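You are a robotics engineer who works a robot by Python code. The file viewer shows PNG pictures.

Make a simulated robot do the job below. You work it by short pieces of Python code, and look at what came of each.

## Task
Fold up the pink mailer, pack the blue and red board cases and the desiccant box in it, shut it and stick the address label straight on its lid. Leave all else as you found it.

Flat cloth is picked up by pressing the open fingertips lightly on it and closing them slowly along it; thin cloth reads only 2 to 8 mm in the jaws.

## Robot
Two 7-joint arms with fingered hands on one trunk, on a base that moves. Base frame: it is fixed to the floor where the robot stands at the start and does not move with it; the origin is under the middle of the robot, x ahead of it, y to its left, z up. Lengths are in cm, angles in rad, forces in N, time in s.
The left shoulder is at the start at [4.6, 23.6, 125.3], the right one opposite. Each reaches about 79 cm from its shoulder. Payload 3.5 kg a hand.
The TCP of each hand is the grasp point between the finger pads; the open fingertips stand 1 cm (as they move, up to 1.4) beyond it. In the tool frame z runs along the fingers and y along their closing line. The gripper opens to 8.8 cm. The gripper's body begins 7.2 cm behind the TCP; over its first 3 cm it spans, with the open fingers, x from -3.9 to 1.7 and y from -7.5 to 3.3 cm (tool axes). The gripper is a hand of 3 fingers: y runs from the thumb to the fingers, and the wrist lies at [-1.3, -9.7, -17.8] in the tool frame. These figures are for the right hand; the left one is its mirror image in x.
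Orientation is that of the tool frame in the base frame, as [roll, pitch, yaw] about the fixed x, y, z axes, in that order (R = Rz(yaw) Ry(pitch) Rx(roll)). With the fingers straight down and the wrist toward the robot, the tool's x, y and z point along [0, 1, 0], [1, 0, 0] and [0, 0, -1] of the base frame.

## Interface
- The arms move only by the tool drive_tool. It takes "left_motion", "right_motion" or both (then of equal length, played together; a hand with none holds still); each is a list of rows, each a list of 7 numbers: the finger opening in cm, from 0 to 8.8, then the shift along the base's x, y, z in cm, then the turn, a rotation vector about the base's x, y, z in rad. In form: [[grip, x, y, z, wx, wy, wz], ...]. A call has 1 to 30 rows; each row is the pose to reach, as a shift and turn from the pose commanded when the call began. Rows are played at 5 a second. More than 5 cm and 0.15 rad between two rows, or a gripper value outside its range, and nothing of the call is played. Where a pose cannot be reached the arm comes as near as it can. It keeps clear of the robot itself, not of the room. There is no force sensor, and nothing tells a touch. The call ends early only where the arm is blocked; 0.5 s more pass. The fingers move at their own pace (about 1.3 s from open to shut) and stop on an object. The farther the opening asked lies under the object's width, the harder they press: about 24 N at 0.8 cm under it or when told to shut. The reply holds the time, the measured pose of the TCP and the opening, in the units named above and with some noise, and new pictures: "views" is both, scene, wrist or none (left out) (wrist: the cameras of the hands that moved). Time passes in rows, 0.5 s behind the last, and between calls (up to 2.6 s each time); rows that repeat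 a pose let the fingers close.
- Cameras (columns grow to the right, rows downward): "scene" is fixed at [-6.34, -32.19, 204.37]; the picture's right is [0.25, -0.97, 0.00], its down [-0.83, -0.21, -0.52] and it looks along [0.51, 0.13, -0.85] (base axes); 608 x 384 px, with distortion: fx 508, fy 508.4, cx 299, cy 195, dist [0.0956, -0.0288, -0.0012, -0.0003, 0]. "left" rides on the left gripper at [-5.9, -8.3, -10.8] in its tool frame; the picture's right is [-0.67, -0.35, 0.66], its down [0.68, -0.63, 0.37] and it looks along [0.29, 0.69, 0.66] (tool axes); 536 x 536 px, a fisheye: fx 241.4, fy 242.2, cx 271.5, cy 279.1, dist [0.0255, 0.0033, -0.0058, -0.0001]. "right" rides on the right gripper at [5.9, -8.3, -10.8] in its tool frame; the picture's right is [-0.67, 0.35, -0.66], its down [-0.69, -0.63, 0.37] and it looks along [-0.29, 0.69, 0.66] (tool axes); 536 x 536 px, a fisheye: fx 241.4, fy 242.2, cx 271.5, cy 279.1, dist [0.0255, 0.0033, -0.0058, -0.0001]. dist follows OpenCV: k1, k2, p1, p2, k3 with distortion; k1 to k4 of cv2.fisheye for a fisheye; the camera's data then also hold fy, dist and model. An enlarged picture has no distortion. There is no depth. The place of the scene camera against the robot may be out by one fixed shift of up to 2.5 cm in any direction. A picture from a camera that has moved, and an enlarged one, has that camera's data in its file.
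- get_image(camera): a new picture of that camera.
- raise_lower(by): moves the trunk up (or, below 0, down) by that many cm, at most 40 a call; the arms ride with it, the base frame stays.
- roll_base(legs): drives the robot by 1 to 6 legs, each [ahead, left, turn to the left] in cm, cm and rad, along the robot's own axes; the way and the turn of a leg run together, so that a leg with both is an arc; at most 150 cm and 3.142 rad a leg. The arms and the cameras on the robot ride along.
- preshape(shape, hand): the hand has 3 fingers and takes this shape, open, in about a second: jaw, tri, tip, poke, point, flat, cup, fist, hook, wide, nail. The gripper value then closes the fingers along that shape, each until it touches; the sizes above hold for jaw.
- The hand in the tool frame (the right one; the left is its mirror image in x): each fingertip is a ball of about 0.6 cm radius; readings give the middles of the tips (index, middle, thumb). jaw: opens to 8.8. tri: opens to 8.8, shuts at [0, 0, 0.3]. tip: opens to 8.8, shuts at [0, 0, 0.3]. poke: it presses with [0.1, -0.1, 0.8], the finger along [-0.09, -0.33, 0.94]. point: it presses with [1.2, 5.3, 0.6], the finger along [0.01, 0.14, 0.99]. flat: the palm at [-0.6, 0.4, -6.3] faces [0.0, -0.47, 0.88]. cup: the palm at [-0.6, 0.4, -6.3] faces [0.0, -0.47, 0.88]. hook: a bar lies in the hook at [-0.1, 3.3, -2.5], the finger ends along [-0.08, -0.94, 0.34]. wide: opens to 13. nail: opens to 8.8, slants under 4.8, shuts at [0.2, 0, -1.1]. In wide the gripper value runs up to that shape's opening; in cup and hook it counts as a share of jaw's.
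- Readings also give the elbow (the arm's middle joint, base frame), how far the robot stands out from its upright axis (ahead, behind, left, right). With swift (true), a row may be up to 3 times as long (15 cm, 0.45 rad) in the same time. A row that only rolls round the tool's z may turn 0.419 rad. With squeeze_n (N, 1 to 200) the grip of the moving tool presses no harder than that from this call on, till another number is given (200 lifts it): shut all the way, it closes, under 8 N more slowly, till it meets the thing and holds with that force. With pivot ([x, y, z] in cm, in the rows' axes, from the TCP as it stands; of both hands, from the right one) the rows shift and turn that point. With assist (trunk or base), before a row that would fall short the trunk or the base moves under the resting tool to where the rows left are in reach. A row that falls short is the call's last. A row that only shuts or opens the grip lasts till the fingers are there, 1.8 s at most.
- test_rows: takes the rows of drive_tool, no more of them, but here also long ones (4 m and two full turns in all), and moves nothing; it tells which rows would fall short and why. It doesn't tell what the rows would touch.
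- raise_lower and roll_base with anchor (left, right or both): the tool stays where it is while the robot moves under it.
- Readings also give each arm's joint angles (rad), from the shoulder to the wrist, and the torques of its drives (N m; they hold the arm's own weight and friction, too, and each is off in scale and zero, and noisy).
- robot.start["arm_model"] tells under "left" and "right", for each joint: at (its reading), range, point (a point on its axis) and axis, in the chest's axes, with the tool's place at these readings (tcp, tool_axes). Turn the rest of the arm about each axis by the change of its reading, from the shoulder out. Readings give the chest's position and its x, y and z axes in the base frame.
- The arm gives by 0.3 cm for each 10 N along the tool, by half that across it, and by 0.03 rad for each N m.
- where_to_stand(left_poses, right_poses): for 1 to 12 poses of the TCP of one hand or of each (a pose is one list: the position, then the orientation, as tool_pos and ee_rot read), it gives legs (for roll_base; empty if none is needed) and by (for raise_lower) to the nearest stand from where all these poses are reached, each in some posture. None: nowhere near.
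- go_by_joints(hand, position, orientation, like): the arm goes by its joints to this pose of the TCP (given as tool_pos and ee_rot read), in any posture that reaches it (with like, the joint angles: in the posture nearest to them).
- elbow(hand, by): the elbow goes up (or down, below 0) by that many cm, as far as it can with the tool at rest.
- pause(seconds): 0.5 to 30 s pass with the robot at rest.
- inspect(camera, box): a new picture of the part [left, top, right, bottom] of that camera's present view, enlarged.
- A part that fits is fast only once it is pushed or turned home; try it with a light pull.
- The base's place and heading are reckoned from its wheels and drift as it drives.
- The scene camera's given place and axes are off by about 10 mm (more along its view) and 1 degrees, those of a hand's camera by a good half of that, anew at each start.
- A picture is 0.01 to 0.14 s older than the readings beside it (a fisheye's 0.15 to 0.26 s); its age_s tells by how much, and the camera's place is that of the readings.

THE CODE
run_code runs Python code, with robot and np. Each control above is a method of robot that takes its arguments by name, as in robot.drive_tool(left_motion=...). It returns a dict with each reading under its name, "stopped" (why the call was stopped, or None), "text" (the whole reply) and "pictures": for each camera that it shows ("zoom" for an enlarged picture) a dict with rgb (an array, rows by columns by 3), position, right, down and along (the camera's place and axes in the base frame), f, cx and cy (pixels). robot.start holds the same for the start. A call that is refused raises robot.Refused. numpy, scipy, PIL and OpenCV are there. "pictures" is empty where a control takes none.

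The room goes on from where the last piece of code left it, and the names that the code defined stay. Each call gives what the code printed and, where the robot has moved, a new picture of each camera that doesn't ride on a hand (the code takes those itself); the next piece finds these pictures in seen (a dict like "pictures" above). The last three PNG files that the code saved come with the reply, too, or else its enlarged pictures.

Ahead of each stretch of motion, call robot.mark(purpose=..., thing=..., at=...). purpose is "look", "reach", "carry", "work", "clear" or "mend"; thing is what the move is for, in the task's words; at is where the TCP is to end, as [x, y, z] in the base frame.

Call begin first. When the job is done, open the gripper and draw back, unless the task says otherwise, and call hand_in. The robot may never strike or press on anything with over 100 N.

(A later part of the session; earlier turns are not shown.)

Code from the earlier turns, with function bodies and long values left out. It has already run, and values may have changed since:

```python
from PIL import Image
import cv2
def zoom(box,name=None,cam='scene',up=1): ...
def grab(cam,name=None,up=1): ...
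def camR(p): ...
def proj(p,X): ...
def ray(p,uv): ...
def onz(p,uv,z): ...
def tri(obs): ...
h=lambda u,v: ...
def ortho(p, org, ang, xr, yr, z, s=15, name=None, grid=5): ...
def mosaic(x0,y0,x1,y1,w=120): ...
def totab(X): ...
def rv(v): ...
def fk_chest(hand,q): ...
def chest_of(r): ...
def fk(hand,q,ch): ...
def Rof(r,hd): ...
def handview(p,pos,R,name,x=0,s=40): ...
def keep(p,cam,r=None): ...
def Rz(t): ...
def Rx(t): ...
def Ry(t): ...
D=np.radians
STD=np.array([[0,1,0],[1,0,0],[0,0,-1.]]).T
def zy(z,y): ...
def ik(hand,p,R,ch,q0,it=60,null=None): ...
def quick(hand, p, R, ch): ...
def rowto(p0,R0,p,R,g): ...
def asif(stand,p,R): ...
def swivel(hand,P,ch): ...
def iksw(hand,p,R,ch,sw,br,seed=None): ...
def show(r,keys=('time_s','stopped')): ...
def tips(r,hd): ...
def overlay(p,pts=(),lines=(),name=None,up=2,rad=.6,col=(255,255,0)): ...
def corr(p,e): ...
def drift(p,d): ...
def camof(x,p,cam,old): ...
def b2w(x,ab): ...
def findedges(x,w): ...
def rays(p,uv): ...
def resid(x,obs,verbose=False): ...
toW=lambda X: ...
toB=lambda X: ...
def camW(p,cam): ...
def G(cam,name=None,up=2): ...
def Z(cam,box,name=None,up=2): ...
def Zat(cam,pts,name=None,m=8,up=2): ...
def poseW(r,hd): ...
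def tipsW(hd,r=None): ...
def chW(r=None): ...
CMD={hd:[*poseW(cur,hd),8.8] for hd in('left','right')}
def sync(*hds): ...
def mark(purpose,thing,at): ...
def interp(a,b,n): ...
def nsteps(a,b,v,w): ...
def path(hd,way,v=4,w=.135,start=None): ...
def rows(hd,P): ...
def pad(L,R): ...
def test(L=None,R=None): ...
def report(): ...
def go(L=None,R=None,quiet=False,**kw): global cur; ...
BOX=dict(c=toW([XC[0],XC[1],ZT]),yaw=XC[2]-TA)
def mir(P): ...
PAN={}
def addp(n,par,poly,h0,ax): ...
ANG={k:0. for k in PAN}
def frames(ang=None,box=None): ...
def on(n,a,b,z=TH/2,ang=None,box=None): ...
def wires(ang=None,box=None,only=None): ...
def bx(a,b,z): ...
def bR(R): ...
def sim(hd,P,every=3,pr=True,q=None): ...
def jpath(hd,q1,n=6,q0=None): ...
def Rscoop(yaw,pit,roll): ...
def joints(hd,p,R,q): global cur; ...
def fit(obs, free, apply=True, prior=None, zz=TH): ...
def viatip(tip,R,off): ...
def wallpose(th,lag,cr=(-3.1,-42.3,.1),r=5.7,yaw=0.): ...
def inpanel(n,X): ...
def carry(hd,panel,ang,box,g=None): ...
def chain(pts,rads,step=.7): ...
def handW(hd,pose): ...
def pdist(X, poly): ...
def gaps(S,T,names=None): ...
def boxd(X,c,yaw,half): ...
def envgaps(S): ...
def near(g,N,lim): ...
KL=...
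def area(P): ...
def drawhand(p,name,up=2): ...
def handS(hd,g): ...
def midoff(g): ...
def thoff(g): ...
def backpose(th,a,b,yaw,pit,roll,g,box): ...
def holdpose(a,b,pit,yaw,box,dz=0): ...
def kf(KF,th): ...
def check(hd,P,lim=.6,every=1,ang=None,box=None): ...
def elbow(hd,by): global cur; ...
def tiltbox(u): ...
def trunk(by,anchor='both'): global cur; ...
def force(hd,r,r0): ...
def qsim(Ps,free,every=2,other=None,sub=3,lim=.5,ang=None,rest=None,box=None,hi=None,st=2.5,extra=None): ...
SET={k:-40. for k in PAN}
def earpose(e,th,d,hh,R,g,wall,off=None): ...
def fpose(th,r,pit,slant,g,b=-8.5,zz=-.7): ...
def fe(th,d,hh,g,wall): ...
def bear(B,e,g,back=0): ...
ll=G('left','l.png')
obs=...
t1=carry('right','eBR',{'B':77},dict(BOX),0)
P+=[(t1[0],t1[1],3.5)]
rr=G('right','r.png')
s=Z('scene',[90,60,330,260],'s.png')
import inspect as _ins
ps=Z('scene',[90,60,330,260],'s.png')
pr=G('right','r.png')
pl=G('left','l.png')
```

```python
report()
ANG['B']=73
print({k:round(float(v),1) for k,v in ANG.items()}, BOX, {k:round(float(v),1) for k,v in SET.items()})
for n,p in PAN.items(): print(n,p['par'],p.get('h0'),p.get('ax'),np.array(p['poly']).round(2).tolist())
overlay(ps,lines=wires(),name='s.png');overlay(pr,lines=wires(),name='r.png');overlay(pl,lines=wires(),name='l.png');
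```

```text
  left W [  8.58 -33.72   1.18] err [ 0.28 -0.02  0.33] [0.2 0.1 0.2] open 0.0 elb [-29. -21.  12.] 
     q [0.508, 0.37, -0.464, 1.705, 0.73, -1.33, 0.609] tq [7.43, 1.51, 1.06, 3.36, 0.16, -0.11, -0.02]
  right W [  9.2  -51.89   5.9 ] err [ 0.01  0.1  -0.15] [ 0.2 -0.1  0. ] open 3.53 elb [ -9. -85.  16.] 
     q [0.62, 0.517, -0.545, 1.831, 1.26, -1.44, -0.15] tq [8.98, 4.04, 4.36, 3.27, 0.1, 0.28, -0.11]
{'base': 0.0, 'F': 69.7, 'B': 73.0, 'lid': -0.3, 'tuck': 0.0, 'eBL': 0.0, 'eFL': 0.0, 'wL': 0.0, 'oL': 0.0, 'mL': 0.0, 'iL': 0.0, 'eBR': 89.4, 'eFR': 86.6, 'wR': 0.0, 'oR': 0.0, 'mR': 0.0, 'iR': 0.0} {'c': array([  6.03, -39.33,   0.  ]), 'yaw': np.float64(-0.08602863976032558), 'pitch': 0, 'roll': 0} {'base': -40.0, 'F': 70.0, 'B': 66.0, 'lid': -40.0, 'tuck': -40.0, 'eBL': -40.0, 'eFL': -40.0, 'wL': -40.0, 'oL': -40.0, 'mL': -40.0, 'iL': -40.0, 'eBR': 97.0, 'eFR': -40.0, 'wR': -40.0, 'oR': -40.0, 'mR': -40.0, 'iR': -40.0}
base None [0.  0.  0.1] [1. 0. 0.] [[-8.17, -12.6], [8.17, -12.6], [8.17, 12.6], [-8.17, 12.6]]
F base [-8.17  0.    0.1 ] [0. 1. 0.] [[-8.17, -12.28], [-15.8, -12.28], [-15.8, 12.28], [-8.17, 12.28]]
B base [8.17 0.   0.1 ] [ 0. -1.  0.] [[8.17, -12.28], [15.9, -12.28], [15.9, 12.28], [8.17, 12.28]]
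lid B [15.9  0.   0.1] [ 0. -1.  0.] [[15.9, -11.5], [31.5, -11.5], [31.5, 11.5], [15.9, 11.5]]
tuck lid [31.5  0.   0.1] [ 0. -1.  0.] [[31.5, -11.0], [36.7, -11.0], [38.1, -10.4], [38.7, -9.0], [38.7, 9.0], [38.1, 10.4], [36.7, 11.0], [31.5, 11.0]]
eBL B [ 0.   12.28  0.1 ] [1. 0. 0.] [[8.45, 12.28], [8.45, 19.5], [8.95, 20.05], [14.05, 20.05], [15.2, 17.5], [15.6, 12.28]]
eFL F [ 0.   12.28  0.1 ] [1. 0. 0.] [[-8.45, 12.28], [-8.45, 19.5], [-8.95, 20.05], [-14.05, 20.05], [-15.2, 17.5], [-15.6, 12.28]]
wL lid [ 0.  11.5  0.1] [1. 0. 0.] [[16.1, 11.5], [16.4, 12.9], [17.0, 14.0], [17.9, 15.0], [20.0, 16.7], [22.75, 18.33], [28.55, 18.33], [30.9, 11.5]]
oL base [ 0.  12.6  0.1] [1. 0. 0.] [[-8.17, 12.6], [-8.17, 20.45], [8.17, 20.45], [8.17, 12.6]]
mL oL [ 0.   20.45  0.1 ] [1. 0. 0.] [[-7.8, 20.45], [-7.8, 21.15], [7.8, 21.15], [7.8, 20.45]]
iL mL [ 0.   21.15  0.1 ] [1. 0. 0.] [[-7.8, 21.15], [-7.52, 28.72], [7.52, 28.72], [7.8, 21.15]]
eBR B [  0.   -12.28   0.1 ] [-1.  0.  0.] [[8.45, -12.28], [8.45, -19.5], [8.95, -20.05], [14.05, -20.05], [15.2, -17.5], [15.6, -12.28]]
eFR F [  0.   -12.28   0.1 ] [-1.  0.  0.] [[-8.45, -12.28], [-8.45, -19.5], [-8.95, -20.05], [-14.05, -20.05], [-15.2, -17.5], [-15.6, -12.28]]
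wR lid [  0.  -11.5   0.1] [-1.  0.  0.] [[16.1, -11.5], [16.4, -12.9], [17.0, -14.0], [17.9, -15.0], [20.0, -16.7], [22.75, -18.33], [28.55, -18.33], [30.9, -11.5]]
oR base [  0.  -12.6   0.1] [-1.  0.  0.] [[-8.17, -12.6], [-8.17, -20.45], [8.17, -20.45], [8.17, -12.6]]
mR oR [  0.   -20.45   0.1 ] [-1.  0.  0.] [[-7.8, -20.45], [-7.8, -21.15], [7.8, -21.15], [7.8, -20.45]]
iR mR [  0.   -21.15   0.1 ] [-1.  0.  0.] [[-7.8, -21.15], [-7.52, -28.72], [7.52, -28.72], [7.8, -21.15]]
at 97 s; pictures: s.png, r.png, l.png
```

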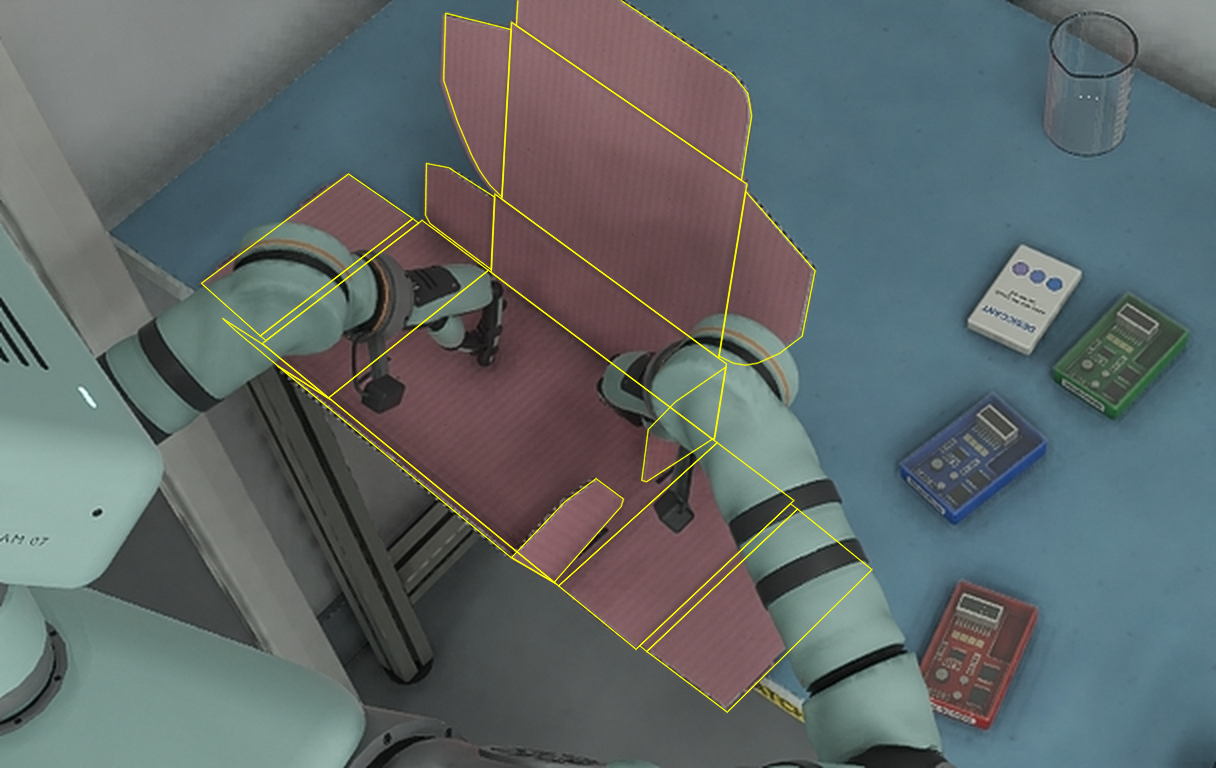

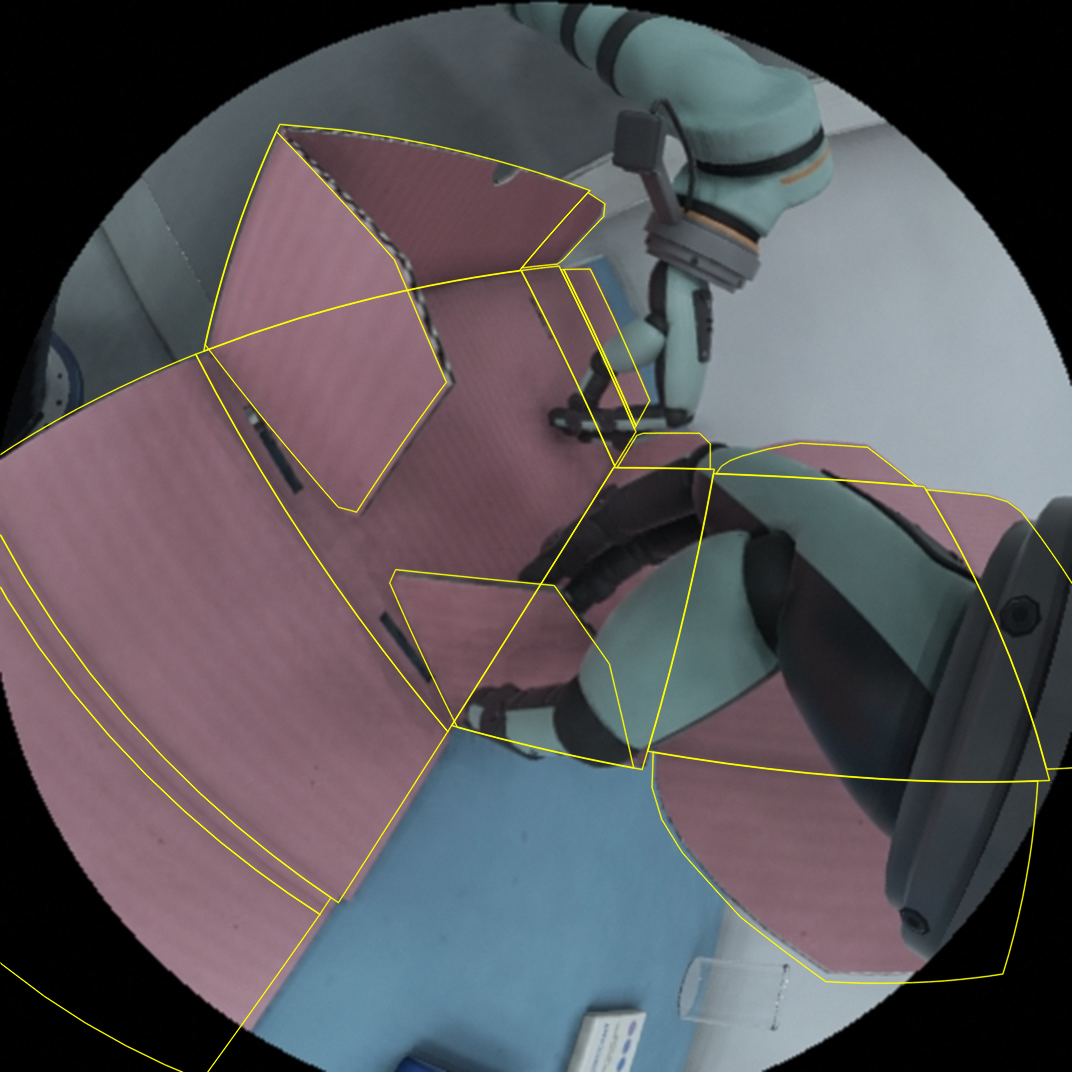

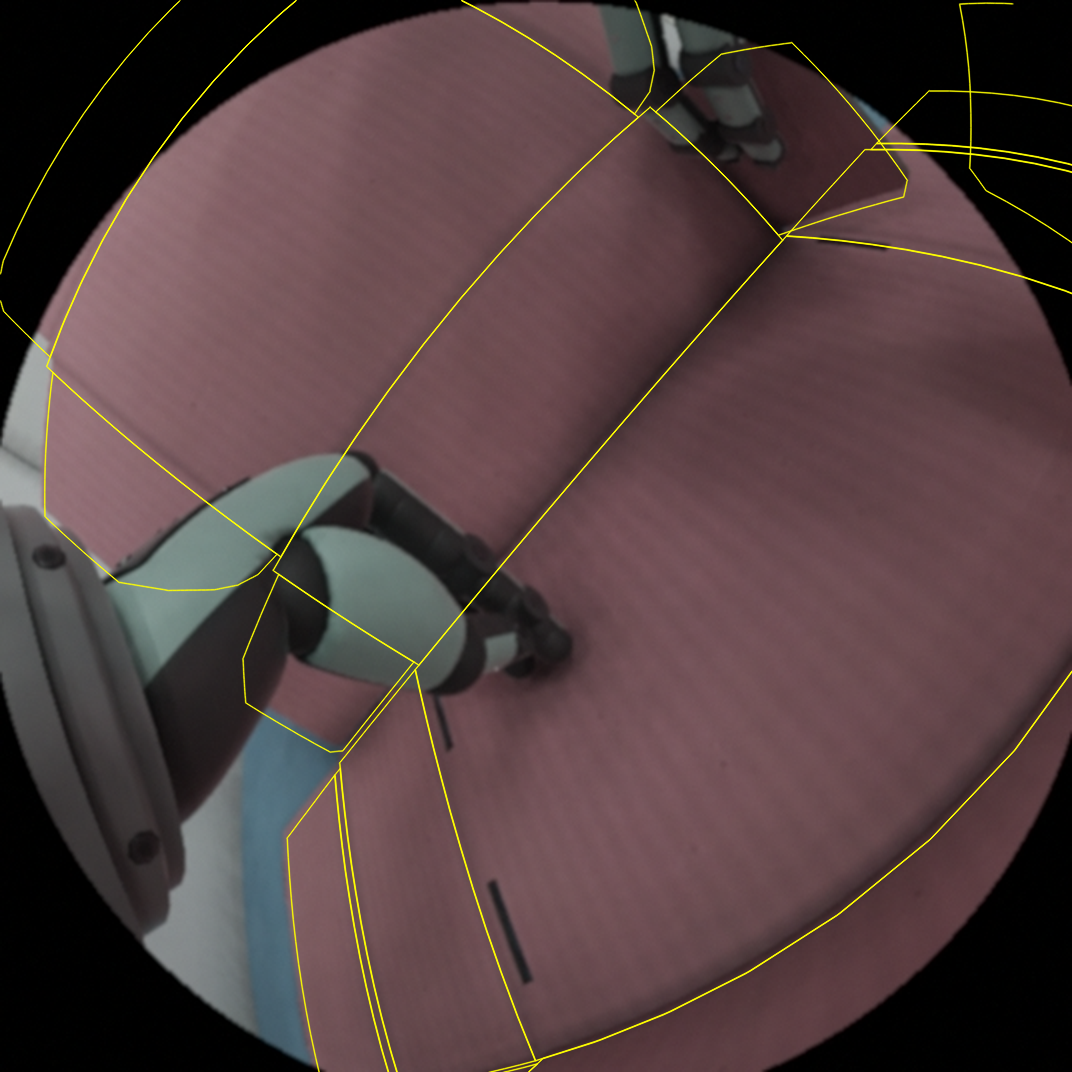

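```python
S,N=handS('right',8.8)
for nm in np.unique(N): print(nm, S[N==nm].round(1).tolist())
S,N=handS('right',0)
for nm in ('index','middle','thumb'):
    if (N==nm).any(): print(nm, S[N==nm].round(1).tolist())
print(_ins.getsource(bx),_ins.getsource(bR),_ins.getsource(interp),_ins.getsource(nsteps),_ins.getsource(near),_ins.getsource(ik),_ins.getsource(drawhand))
print(KL, CMD)
```

```text
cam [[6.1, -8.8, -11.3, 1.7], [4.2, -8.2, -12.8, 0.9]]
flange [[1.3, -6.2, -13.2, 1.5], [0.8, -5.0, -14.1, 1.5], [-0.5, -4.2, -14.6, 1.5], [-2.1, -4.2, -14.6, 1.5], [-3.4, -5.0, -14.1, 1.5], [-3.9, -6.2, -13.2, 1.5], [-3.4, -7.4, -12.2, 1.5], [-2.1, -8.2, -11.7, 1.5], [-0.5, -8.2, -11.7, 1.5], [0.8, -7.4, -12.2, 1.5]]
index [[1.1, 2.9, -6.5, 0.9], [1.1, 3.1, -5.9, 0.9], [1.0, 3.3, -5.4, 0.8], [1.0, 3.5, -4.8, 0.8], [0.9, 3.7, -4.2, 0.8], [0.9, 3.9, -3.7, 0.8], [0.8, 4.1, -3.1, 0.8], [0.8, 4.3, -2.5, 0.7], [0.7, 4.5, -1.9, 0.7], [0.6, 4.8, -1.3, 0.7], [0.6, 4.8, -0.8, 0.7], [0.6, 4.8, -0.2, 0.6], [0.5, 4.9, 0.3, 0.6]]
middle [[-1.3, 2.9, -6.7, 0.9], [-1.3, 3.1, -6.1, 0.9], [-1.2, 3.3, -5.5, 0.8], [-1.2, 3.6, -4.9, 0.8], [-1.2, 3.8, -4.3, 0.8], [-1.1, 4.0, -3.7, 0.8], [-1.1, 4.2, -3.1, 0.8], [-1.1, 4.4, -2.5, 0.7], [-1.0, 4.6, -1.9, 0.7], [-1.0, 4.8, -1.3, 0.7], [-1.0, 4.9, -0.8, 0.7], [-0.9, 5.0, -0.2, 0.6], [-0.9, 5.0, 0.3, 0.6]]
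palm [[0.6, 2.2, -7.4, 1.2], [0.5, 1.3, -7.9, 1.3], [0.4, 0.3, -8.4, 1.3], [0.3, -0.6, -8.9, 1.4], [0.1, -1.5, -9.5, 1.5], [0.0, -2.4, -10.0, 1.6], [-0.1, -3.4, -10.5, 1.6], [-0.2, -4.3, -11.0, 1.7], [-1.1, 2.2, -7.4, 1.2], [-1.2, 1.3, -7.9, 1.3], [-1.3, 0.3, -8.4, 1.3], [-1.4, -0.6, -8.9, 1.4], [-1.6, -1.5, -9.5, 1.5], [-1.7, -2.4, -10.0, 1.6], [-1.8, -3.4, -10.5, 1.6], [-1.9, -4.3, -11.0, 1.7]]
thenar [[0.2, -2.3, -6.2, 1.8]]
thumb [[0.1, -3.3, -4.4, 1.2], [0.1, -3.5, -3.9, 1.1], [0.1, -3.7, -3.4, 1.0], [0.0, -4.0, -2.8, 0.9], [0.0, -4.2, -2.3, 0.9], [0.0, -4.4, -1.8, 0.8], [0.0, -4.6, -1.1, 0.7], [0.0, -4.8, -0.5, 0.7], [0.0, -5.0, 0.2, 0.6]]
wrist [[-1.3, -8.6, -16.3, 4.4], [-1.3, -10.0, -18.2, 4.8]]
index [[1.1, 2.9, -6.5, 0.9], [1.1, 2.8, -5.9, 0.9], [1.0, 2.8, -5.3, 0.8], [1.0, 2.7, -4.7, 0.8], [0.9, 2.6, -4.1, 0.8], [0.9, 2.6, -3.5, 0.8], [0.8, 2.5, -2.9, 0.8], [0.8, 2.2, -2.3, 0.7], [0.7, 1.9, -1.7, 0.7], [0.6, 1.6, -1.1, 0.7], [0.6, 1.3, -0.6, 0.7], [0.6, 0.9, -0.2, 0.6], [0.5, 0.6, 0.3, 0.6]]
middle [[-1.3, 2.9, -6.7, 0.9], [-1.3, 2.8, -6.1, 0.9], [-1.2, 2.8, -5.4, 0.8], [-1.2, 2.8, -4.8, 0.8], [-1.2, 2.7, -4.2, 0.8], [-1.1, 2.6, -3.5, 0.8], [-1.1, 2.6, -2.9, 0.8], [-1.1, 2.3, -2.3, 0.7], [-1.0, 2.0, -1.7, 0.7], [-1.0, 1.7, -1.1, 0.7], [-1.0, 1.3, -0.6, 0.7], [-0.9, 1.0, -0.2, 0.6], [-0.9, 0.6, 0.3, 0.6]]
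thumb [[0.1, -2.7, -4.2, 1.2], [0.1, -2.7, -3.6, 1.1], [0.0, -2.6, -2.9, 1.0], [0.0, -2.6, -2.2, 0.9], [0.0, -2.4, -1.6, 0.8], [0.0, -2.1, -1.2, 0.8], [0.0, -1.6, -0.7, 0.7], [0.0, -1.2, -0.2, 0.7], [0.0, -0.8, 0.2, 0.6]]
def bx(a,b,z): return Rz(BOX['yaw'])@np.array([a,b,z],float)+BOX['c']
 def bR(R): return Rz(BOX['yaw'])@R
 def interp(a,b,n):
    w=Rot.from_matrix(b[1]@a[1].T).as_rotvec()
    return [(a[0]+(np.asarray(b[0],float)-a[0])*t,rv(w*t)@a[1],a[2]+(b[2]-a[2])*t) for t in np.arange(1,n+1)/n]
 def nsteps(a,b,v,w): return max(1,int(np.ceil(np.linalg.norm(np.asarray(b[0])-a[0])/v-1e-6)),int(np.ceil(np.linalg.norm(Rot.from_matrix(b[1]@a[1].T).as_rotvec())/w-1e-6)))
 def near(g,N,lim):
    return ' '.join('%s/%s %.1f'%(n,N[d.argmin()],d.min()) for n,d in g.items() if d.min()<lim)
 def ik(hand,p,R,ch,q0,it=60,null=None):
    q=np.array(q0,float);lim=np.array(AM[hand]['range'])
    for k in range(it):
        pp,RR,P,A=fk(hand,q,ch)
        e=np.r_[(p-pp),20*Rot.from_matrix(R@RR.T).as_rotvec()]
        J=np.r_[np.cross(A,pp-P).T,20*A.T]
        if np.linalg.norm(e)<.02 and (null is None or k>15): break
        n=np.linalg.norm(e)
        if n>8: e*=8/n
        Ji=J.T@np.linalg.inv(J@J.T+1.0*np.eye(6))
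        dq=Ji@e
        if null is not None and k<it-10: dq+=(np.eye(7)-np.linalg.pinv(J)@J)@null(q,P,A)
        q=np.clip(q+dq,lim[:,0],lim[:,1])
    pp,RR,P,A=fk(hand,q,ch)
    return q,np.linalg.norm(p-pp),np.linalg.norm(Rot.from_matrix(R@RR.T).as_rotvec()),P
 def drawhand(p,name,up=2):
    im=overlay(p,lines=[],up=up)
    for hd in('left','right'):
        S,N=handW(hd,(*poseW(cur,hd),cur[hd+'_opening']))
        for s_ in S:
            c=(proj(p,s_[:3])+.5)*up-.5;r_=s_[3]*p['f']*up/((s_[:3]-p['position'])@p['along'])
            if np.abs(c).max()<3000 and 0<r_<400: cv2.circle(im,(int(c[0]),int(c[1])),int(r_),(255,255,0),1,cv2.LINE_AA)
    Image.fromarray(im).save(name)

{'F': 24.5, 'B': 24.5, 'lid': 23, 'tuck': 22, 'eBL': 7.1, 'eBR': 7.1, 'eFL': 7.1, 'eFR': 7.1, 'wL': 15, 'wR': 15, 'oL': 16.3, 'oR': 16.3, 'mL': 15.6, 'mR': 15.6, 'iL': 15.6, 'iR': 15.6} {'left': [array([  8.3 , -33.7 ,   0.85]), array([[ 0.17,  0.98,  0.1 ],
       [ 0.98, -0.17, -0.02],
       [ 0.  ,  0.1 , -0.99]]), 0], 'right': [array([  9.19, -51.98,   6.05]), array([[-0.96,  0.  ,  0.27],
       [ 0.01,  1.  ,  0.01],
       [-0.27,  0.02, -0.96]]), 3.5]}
at 97 s; pictures: none, as the robot has not moved
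```

```python
def Rside(tau,pit,s=-1,yaw=0):  # s=-1 right wall / right hand, +1 left wall / left hand ; thumb outside
    return bR(Rz(D(yaw))@Rx(D(-s*tau))@Ry(D(-pit))@Rz(D(-s*90))@STD)
def ftip(g,hd='right'): return np.array([-.2 if hd=='right' else .2,.6+4.35*g/8.8,.3])
def flapang(o,phi,s=-1):
    k='R' if s<0 else 'L';return {'o'+k:o,'m'+k:phi/2,'i'+k:phi/2}
def tangent(hd,o,phi,tau,pit,a,b,g,s=-1,parts=None,extra=0,yaw=0):
    k='R' if s<0 else 'L';A=flapang(o,phi,s);T=frames(A);R=Rside(tau,pit,s,yaw);nrm=T['i'+k][0][:,2]
    p=on('i'+k,a,s*b,-.6,A)-R@ftip(g,hd)
    for d in np.arange(-.3,6,.03):
        S,N=handW(hd,(p-d*nrm,R,g));m=np.isin(N,parts) if parts else np.ones(len(N),bool)
        if min(v[m].min() for v in gaps(S,T,['i'+k]).values())>=0: break
    return (p-(d-extra)*nrm,R,g)
def toBox(X): return (np.asarray(X)-BOX['c'])@Rz(BOX['yaw'])
def view2(items,name,ax=(1,2),lim=(-40,20,-8,30),sc=16,flip=True):
    W_,H_=int((lim[1]-lim[0])*sc),int((lim[3]-lim[2])*sc);ims=[]
    for hands,A in items:
        im=np.full((H_,W_,3),255,np.uint8)
        f=lambda X:(int(((lim[1]-X[ax[0]]) if flip else (X[ax[0]]-lim[0]))*sc),int((lim[3]-X[ax[1]])*sc))
        T=frames(A)
        for n,p in PAN.items():
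            Q=[toBox(T[n][0]@[u,v,.1]+T[n][1]) for u,v in p['poly']]
            cv2.polylines(im,[np.array([f(x) for x in Q],np.int32)],True,(200,0,80) if n[0] in 'omi' else (150,150,150),2 if n[0] in 'omi' else 1,cv2.LINE_AA)
        for hd,ps_ in hands:
            S,N=handW(hd,ps_)
            for x in S: cv2.circle(im,f(toBox(x[:3])),int(x[3]*sc),(0,120,0) if hd=='right' else (0,0,200),1,cv2.LINE_AA)
        cv2.rectangle(im,(0,0),(W_-1,H_-1),(0,0,0),1);ims.append(im)
    nc=min(len(ims),3);ims+= [np.full_like(ims[0],255)]*(-len(ims)%nc)
    Image.fromarray(np.vstack([np.hstack(ims[i:i+nc]) for i in range(0,len(ims),nc)])).save(name)
K=[(0,0,0,52,-5.2,25.5,8),(12,0,3,52,-5.2,25.8,8),(28,0,10,50,-4.5,26.3,8),(45,0,20,42,-3,27,8),(62,0,28,30,-1,27,8),(78,0,34,18,.5,27.2,8.4),(90,0,38,8,1,27.3,8.8),(93,25,40,3,1,27.5,8.8),(92,55,40,0,1,27.6,8.8),(90,90,30,0,1,27.6,8.8)]
PK=[tangent('right',*k) for k in K]
for k,ps_ in zip(K,PK):
    S,N=handW('right',ps_);T=frames(flapang(k[0],k[1]));S2,_=handW('left',CMD['left'])
    dd=(np.linalg.norm(S[:,None,:3]-S2[None,:,:3],axis=-1)-S[:,3,None]-S2[None,:,3]).min()
    print(k,'tcp',ps_[0].round(1),'tip',toBox(ps_[0]+ps_[1]@ftip(ps_[2])).round(1),'th',toBox(ps_[0]+ps_[1]@thoff(ps_[2])).round(1),near(gaps(S,T),N,1.2),'|',near(envgaps(S),N,2),'hands %.1f'%dd, '| L', near({n:d for n,d in gaps(S2,T).items() if n!='base'},_,2))
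view2([([('right',p_),('left',CMD['left'])],flapang(k[0],k[1])) for k,p_ in list(zip(K,PK))[1:]],'v.png',sc=8,lim=(-50,20,-8,32))
R0=PK[0][1];zt=R0[:,2]
pre=(PK[0][0]-[0,0,.9],R0,8);pre2=(pre[0]-4.2*zt,R0,8)
up=CMD['right'][0]-4.5*CMD['right'][1][:,2]
P=path('right',[(up,None,3.5),(np.array([1,-63,10.]),Rside(0,38),7),pre2,pre])
check('right',P,1.0)
qs=sim('right',P+path('right',PK,start=pre),2)
```

```text
(0, 0, 0, 52, -5.2, 25.5, 8) tcp [ -2.1 -68.8  -4.1] tip [ -5.2 -25.5  -4.2] th [ -5.4 -34.7  -4.3] iR/middle 0.0 | table/middle 0.3 hands 26.9 | L 
(12, 0, 3, 52, -5.2, 25.8, 8) tcp [ -2.2 -69.6  -1.1] tip [ -5.2 -26.3  -0.9] th [ -5.4 -35.5  -1.5] iR/middle 0.0 | table/middle 0.4 hands 26.7 | L 
(28, 0, 10, 50, -4.5, 26.3, 8) tcp [ -1.4 -69.4   3. ] tip [ -4.5 -26.2   3.8] th [ -4.7 -35.2   2.1] iR/middle 0.0 |  hands 25.5 | L 
(45, 0, 20, 42, -3, 27, 8) tcp [  0.3 -67.1   7.7] tip [ -3.  -23.9   9.2] th [ -3.2 -32.5   6. ] iR/middle 0.0 |  hands 22.7 | L 
(62, 0, 28, 30, -1, 27, 8) tcp [  2.6 -63.3  10.4] tip [ -1.  -20.1  12.4] th [ -1.2 -28.1   8.1] iR/middle 0.0 |  hands 19.4 | L 
(78, 0, 34, 18, 0.5, 27.2, 8.4) tcp [  4.5 -59.7  11.8] tip [  0.5 -16.3  14.2] th [  0.3 -24.3   8.9] iR/index 0.0 |  hands 16.8 | L 
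(90, 0, 38, 8, 1, 27.3, 8.8) tcp [  5.3 -56.7  12. ] tip [  1.  -13.3  14.8] th [  0.8 -21.2   8.7] iR/index 0.0 |  hands 14.6 | L 
(93, 25, 40, 3, 1, 27.5, 8.8) tcp [  5.6 -53.   11.6] tip [ 1.  -9.6 14.5] th [  0.8 -17.3   8.2] iR/index 0.0 |  hands 11.7 | L 
(92, 55, 40, 0, 1, 27.6, 8.8) tcp [  5.9 -50.3   9.7] tip [ 1.  -7.  12.7] th [  0.8 -14.6   6.3] iR/index 0.0 |  hands 9.5 | L 
(90, 90, 30, 0, 1, 27.6, 8.8) tcp [  6.  -49.5   7. ] tip [ 1.  -5.7  9.2] th [  0.8 -14.3   4.3] oR/thumb 1.0 iR/index 0.0 |  hands 8.8 | L 
   right 8 iR/index -0.7 
   right 10 iR/middle 0.9 
   right 11 iR/middle 0.7 table/middle 0.3
  1 [ 0.68  0.56 -0.53  1.94  1.34 -1.56  0.  ] err 0.0 0.00 elb [ -7. -86.  17.] wr [  4. -62.  28.]
  3 [ 0.45  0.67 -0.51  2.25  1.1  -1.53  0.03] err 0.0 0.00 elb [-12. -92.  15.] wr [ -3. -67.  27.]
  5 [ 0.16  0.76 -0.47  2.49  0.78 -1.41 -0.05] err 0.0 0.00 elb [-20. -97.  15.] wr [-10. -72.  25.]
  7 [-0.15  0.76 -0.54  2.44  0.32 -0.99 -0.26] err 0.0 0.00 elb [-29. -99.  15.] wr [-15. -74.  17.]
  9 [-0.4   0.68 -0.54  2.26 -0.14 -0.54 -0.37] err 0.0 0.00 elb [-36. -99.  16.] wr [-19. -77.   9.]
  11 [-0.3   0.68 -0.54  2.12 -0.11 -0.47 -0.37] err 0.0 0.00 elb [-34. -99.  15.] wr [-16. -77.   7.]
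  13 [-0.34  0.77 -0.49  2.25 -0.04 -0.49 -0.33] err 0.0 0.00 elb [ -34. -101.   17.] wr [-16. -79.  10.]
  15 [-0.34  0.85 -0.43  2.34  0.07 -0.46 -0.26] err 0.0 0.00 elb [ -32. -103.   18.] wr [-15. -80.  14.]
  17 [-0.2   0.98 -0.4   2.39  0.32 -0.45 -0.12] err 0.0 0.00 elb [ -27. -104.   20.] wr [-12. -80.  18.]
  19 [ 0.08  1.11 -0.51  2.33  0.62 -0.37 -0.01] err 0.0 0.00 elb [ -20. -104.   23.] wr [ -7. -79.  20.]
  21 [ 0.45  1.23 -0.82  2.19  0.89 -0.13 -0.04] err 0.0 0.00 elb [ -13. -103.   27.] wr [ -1. -77.  21.]
  23 [ 0.97  1.28 -1.39  2.05  0.94  0.23 -0.  ] err 0.0 0.00 elb [ -6. -99.  33.] wr [  2. -75.  20.]
  25 [ 1.16  1.05 -1.6   1.83  0.84  0.37  0.17] err 0.0 0.00 elb [ -2. -92.  32.] wr [  6. -69.  17.]
  27 [ 1.24  0.98 -1.66  1.8   0.91  0.17  0.25] err 0.0 0.00 elb [ -0. -90.  33.] wr [  6. -67.  18.]
at 97 s; pictures: v.png
```

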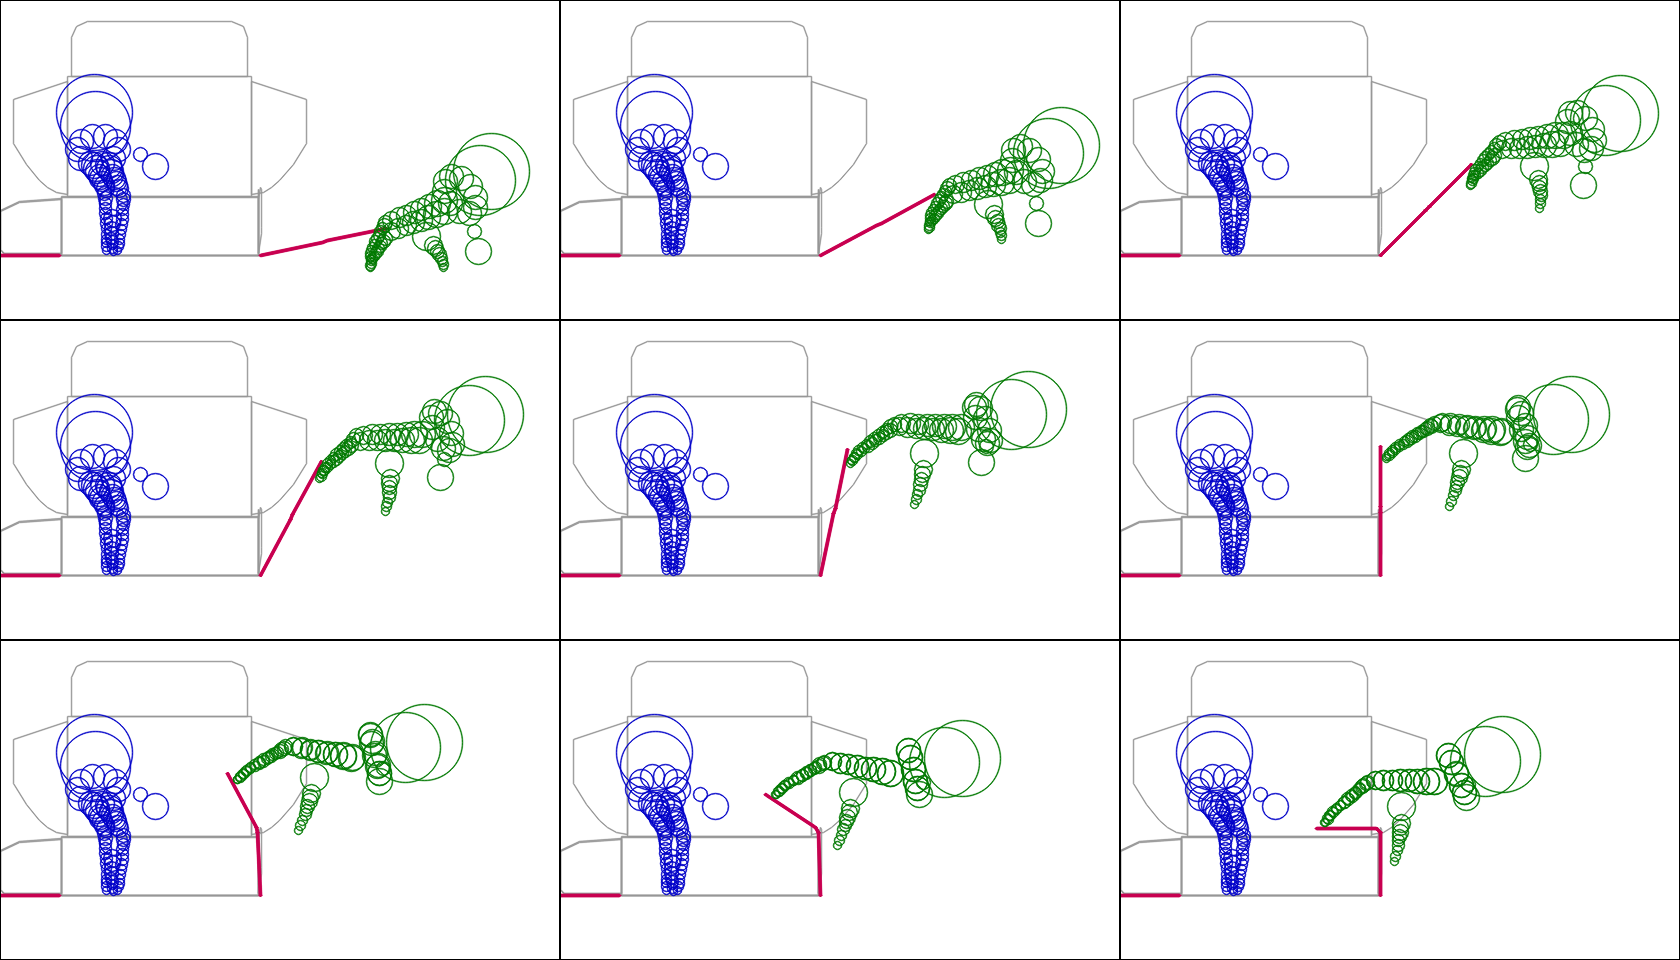

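```python
K=[(0,0,0,52,-5.7,25.5,7.5),(12,0,2,52,-5.6,25.8,7.5),(28,0,7,50,-4.6,26.3,7.5),(45,0,14,43,-3,26.6,7.5),(62,0,20,33,-1,26.7,7.5),(78,0,24,23,.5,26.9,7.5),(90,0,26,15,1,27.,7.5),(93,25,28,12,1,27.2,7.5),(92,52,30,10,1,27.2,7.5),(90,75,30,8,1,27.2,7.5),(90,92,27,6,1,27.2,7.2)]
PK=[tangent('right',*k) for k in K]
for k,ps_ in zip(K,PK):
    S,N=handW('right',ps_);T=frames(flapang(k[0],k[1]))
    print(k,'tcp',ps_[0].round(1),'tip',toBox(ps_[0]+ps_[1]@ftip(ps_[2])).round(1),'th',toBox(ps_[0]+ps_[1]@thoff(ps_[2])).round(1),near(gaps(S,T),N,1.2),'|',near(envgaps(S),N,2))
R0=PK[0][1];g0=7.5
pre=(PK[0][0]-[0,0,.8],R0,g0)
tp=toBox(pre[0]+R0@ftip(g0));print(tp)
def tipose(a,b,z,R,g,hd='right'): return (bx(a,b,z)-R@ftip(g,hd),R,g)
up=CMD['right'][0]-4.5*CMD['right'][1][:,2]
P=path('right',[(up,None,3.5,2.3),tipose(-1.5,-22,9.5,Rside(0,28),5.5),tipose(-5.5,-30.3,1.5,Rside(0,46),g0),(*tipose(-6.3,-29.3,-3.8,R0,g0),3),(*pre,2.2)])
check('right',P,1.0)
qs=sim('right',P+path('right',PK,start=pre),2)
test(R=P);print(len(P))
```

```text
(0, 0, 0, 52, -5.7, 25.5, 7.5) tcp [ -2.6 -68.5  -3.7] tip [ -5.7 -25.5  -3.7] th [ -5.9 -34.2  -3.8] iR/middle 0.0 | table/middle 0.8
(12, 0, 2, 52, -5.6, 25.8, 7.5) tcp [ -2.5 -69.3  -0.8] tip [ -5.6 -26.3  -0.7] th [ -5.8 -34.9  -1.1] iR/middle 0.0 | table/middle 0.8
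(28, 0, 7, 50, -4.6, 26.3, 7.5) tcp [ -1.5 -69.4   3. ] tip [ -4.6 -26.3   3.5] th [ -4.8 -34.9   2.3] iR/middle 0.0 | 
(45, 0, 14, 43, -3, 26.6, 7.5) tcp [  0.3 -67.    7.6] tip [ -3.  -23.9   8.6] th [ -3.2 -32.3   6.4] iR/middle 0.0 | 
(62, 0, 20, 33, -1, 26.7, 7.5) tcp [  2.6 -63.4  10.7] tip [ -1.  -20.2  12. ] th [ -1.2 -28.3   9. ] iR/middle 0.0 | 
(78, 0, 24, 23, 0.5, 26.9, 7.5) tcp [  4.5 -59.6  12.4] tip [  0.5 -16.3  13.9] th [  0.3 -24.2  10.4] iR/index 0.0 | 
(90, 0, 26, 15, 1, 27.0, 7.5) tcp [  5.3 -56.7  12.8] tip [  1.  -13.4  14.5] th [  0.8 -21.2  10.7] iR/index 0.0 | 
(93, 25, 28, 12, 1, 27.2, 7.5) tcp [  5.6 -53.1  12.5] tip [ 1.  -9.9 14.3] th [  0.8 -17.5  10.3] iR/index 0.0 | 
(92, 52, 30, 10, 1, 27.2, 7.5) tcp [  5.8 -50.8  10.9] tip [ 1.  -7.6 12.8] th [  0.8 -15.1   8.5] iR/index 0.0 | 
(90, 75, 30, 8, 1, 27.2, 7.5) tcp [  5.9 -49.8   8.9] tip [ 1.  -6.5 10.8] th [  0.8 -14.1   6.6] oR/thumb 0.8 mR/thumb 1.2 iR/index 0.0 | 
(90, 92, 27, 6, 1, 27.2, 7.2) tcp [  6.  -49.2   7.4] tip [ 1. -6.  9.] th [  0.8 -13.5   5.3] eBR/thumb 0.7 oR/thumb 0.2 mR/thumb 0.8 iR/index 0.0 | 
[ -5.7  -25.5   -4.49]
   right 10 iR/middle 0.3 
   right 11 iR/middle 0.8 
   right 12 iR/middle 0.6 
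   right 13 iR/middle 0.6 table/middle 0.8
  1 [ 0.68  0.56 -0.53  1.94  1.34 -1.56  0.  ] err 0.0 0.00 elb [ -7. -86.  17.] wr [  4. -62.  28.]
  3 [ 0.47  0.69 -0.47  2.2   1.23 -1.53  0.02] err 0.0 0.00 elb [-12. -92.  16.] wr [ -1. -68.  27.]
  5 [ 0.21  0.81 -0.37  2.41  1.09 -1.44 -0.05] err 0.0 0.00 elb [-18. -98.  16.] wr [ -6. -73.  26.]
  7 [-0.14  0.82 -0.31  2.45  0.77 -1.09 -0.35] err 0.0 0.00 elb [ -27. -101.   16.] wr [-11. -78.  21.]
  9 [-0.44  0.81 -0.28  2.37  0.47 -0.64 -0.63] err 0.0 0.00 elb [ -35. -102.   19.] wr [-15. -82.  15.]
  11 [-0.46  0.65 -0.37  2.18  0.23 -0.39 -0.8 ] err 0.0 0.00 elb [-38. -99.  16.] wr [-18. -81.   8.]
  13 [-0.39  0.53 -0.42  2.14  0.2  -0.48 -0.8 ] err 0.0 0.00 elb [-37. -96.  13.] wr [-17. -77.   7.]
  15 [-0.41  0.6  -0.38  2.26  0.27 -0.53 -0.76] err 0.0 0.00 elb [-37. -98.  15.] wr [-17. -78.  11.]
  17 [-0.32  0.73 -0.3   2.4   0.53 -0.65 -0.59] err 0.0 0.00 elb [ -33. -100.   16.] wr [-14. -79.  16.]
  19 [-0.13  0.79 -0.28  2.41  0.8  -0.79 -0.41] err 0.0 0.00 elb [ -27. -100.   16.] wr [-10. -78.  20.]
  21 [ 0.1   0.83 -0.32  2.33  1.05 -0.86 -0.28] err 0.0 0.00 elb [-21. -99.  16.] wr [ -5. -76.  23.]
  23 [ 0.28  0.83 -0.38  2.22  1.25 -0.88 -0.24] err 0.0 0.00 elb [-16. -97.  17.] wr [ -1. -74.  24.]
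  25 [ 0.43  0.74 -0.47  2.08  1.34 -0.89 -0.24] err 0.0 0.00 elb [-13. -94.  16.] wr [  2. -70.  24.]
  27 [ 0.46  0.63 -0.55  1.92  1.4  -0.81 -0.39] err 0.0 0.00 elb [-12. -91.  15.] wr [  3. -67.  19.]
  28 [ 0.49  0.62 -0.58  1.86  1.41 -0.85 -0.37] err 0.0 0.00 elb [-11. -90.  15.] wr [  4. -66.  19.]
test 14 ['every row is in reach']
14
at 97 s; pictures: scene
```

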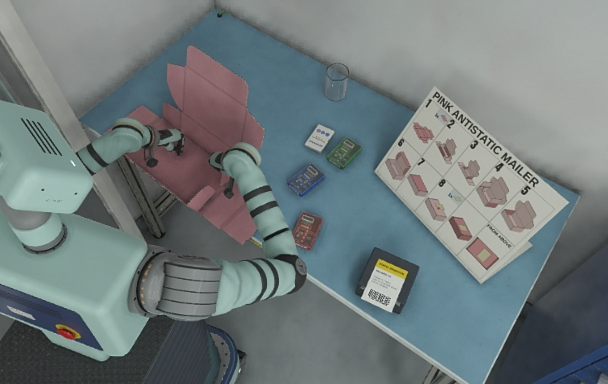

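```python
P=path('right',[(up,None,3.5,2.3),tipose(-1.5,-22,9.5,Rside(0,28),5.5),tipose(-5.5,-31.3,1.5,Rside(0,46),g0),(*tipose(-6.3,-29.8,-4.,R0,g0),3),(*pre,2.2)])
check('right',P,.8)
mark('reach','pink mailer (right side flap)',pre[0])
go(R=P)
pr=G('right','r.png');ps=Z('scene',[90,60,330,330],'s.png')
overlay(pr,lines=wires()+[[[0,-40,0],[0,-100,0]]],name='r.png');overlay(ps,lines=wires(),name='s.png');
```

```text
right 12 iR/middle 0.7 
   right 13 iR/middle 0.6 table/middle 0.8
  msg ["right joints allow a turn about the tool's z of: [0.698, -3.84]"]
t 99.7
  left W [  8.58 -33.74   1.18] err [ 0.28 -0.04  0.33] [0.2 0.1 0.2] open 0.0 elb [-29. -21.  12.] 
     q [0.511, 0.37, -0.464, 1.702, 0.733, -1.332, 0.609] tq [7.7, 1.62, 1.14, 2.79, 0.03, -0.05, 0.02]
  right W [ -2.74 -68.56  -4.77] err [-0.17 -0.05 -0.31] [-0.1  0.   0. ] open 7.44 elb [-38. -95.  13.] 
     q [-0.4, 0.517, -0.407, 2.145, 0.227, -0.476, -0.852] tq [-1.15, 4.53, 1.27, 4.4, 0.06, 0.41, -0.05]
at 100 s; pictures: scene, r.png, s.png
```

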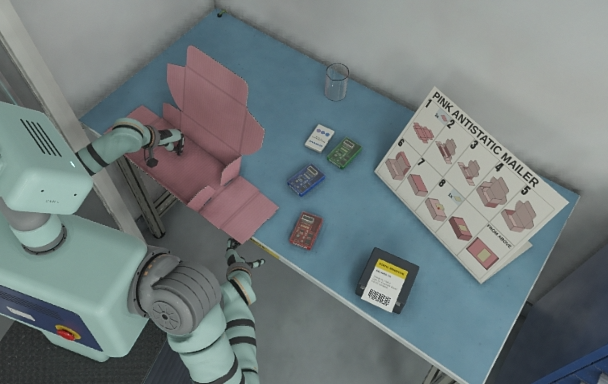

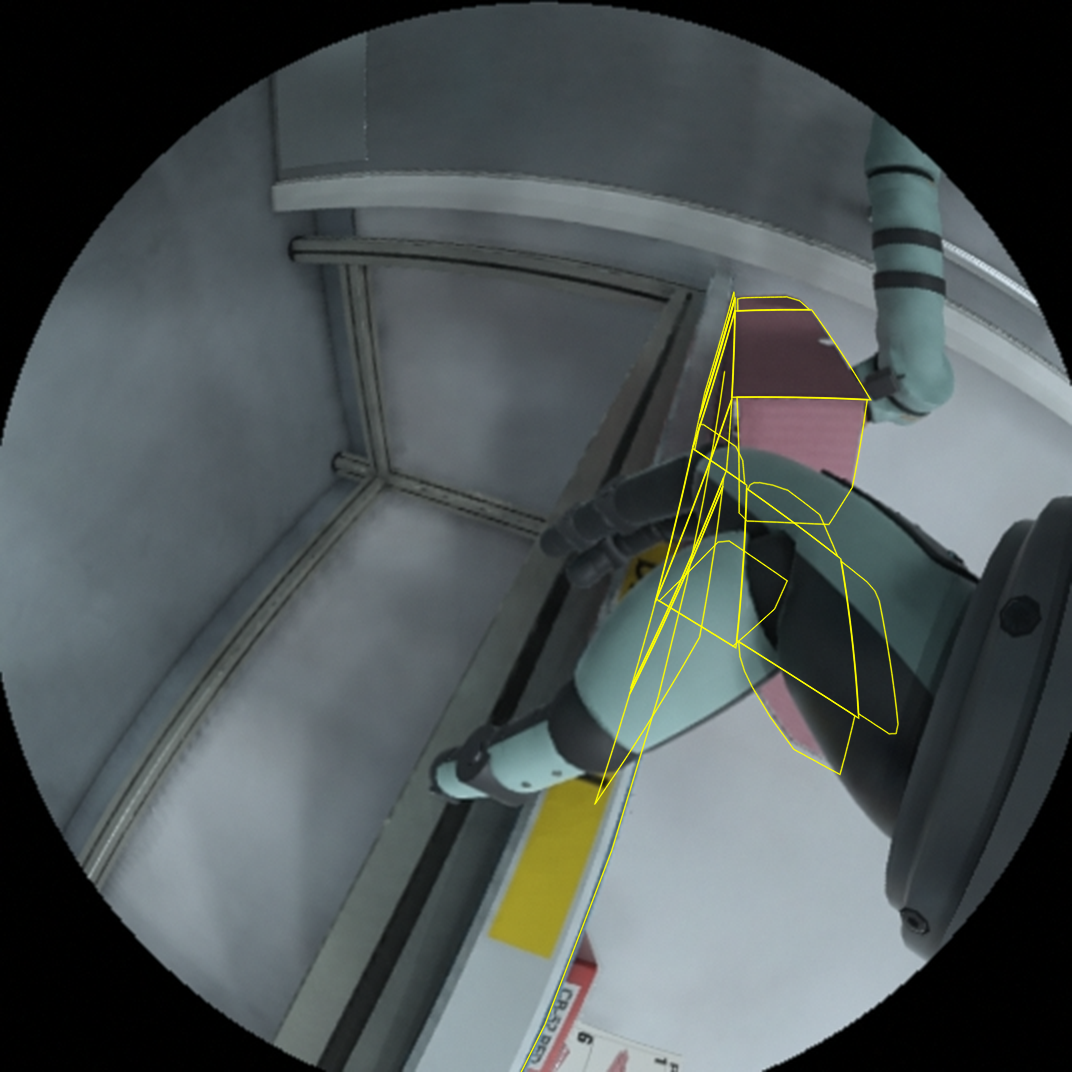

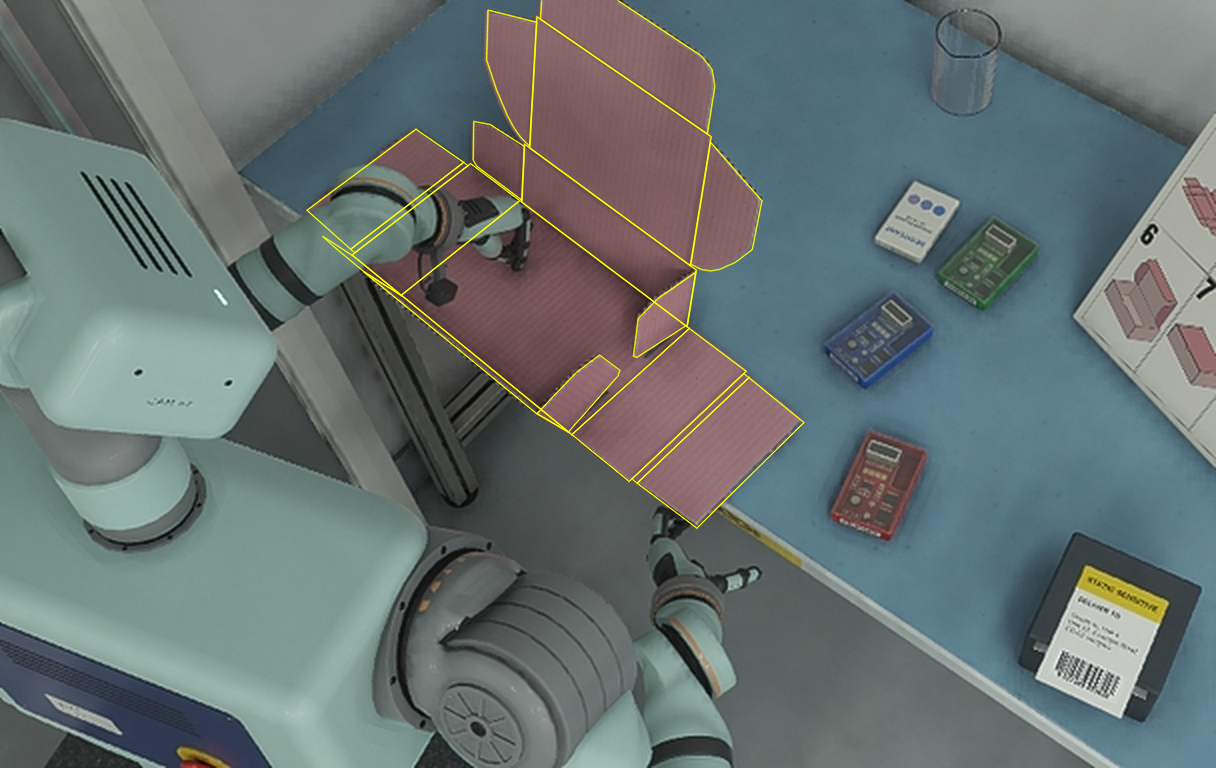

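```python
P=path('right',PK[1:7],v=2.6)
print(len(P));check('right',P[:6],-5)
mark('work','pink mailer (right side flap)',PK[6][0])
go(R=P)
ANG.update(flapang(90,0))
pr=G('right','r.png');ps=Z('scene',[90,60,330,260],'s.png');pl=G('left')
overlay(pr,lines=wires(),name='r.png');overlay(ps,lines=wires(),name='s.png');overlay(pl,lines=wires(),name='l.png');
```

```text
14
   right 0  table/middle 0.8
   right 1  table/middle 0.8
  msg ["right joints allow a turn about the tool's z of: [1.396, -5.411]"]
t 103.0
  left W [  8.68 -33.75   1.11] err [ 0.38 -0.05  0.26] [0.2 0.1 0.2] open 0.0 elb [-29. -21.  12.] 
     q [0.51, 0.37, -0.464, 1.705, 0.731, -1.33, 0.609] tq [7.71, 2.33, 1.32, 2.68, 0.14, -0.13, 0.02]
  right W [  5.54 -56.62  12.64] err [ 0.27  0.04 -0.19] [-0.2  0.1 -0. ] open 7.43 elb [-15. -96.  17.] 
     q [0.337, 0.787, -0.386, 2.162, 1.347, -0.935, -0.251] tq [5.86, 7.19, 4.63, 3.3, 0.13, 0.68, -0.13]
at 103 s; pictures: scene, r.png, s.png, l.png
```

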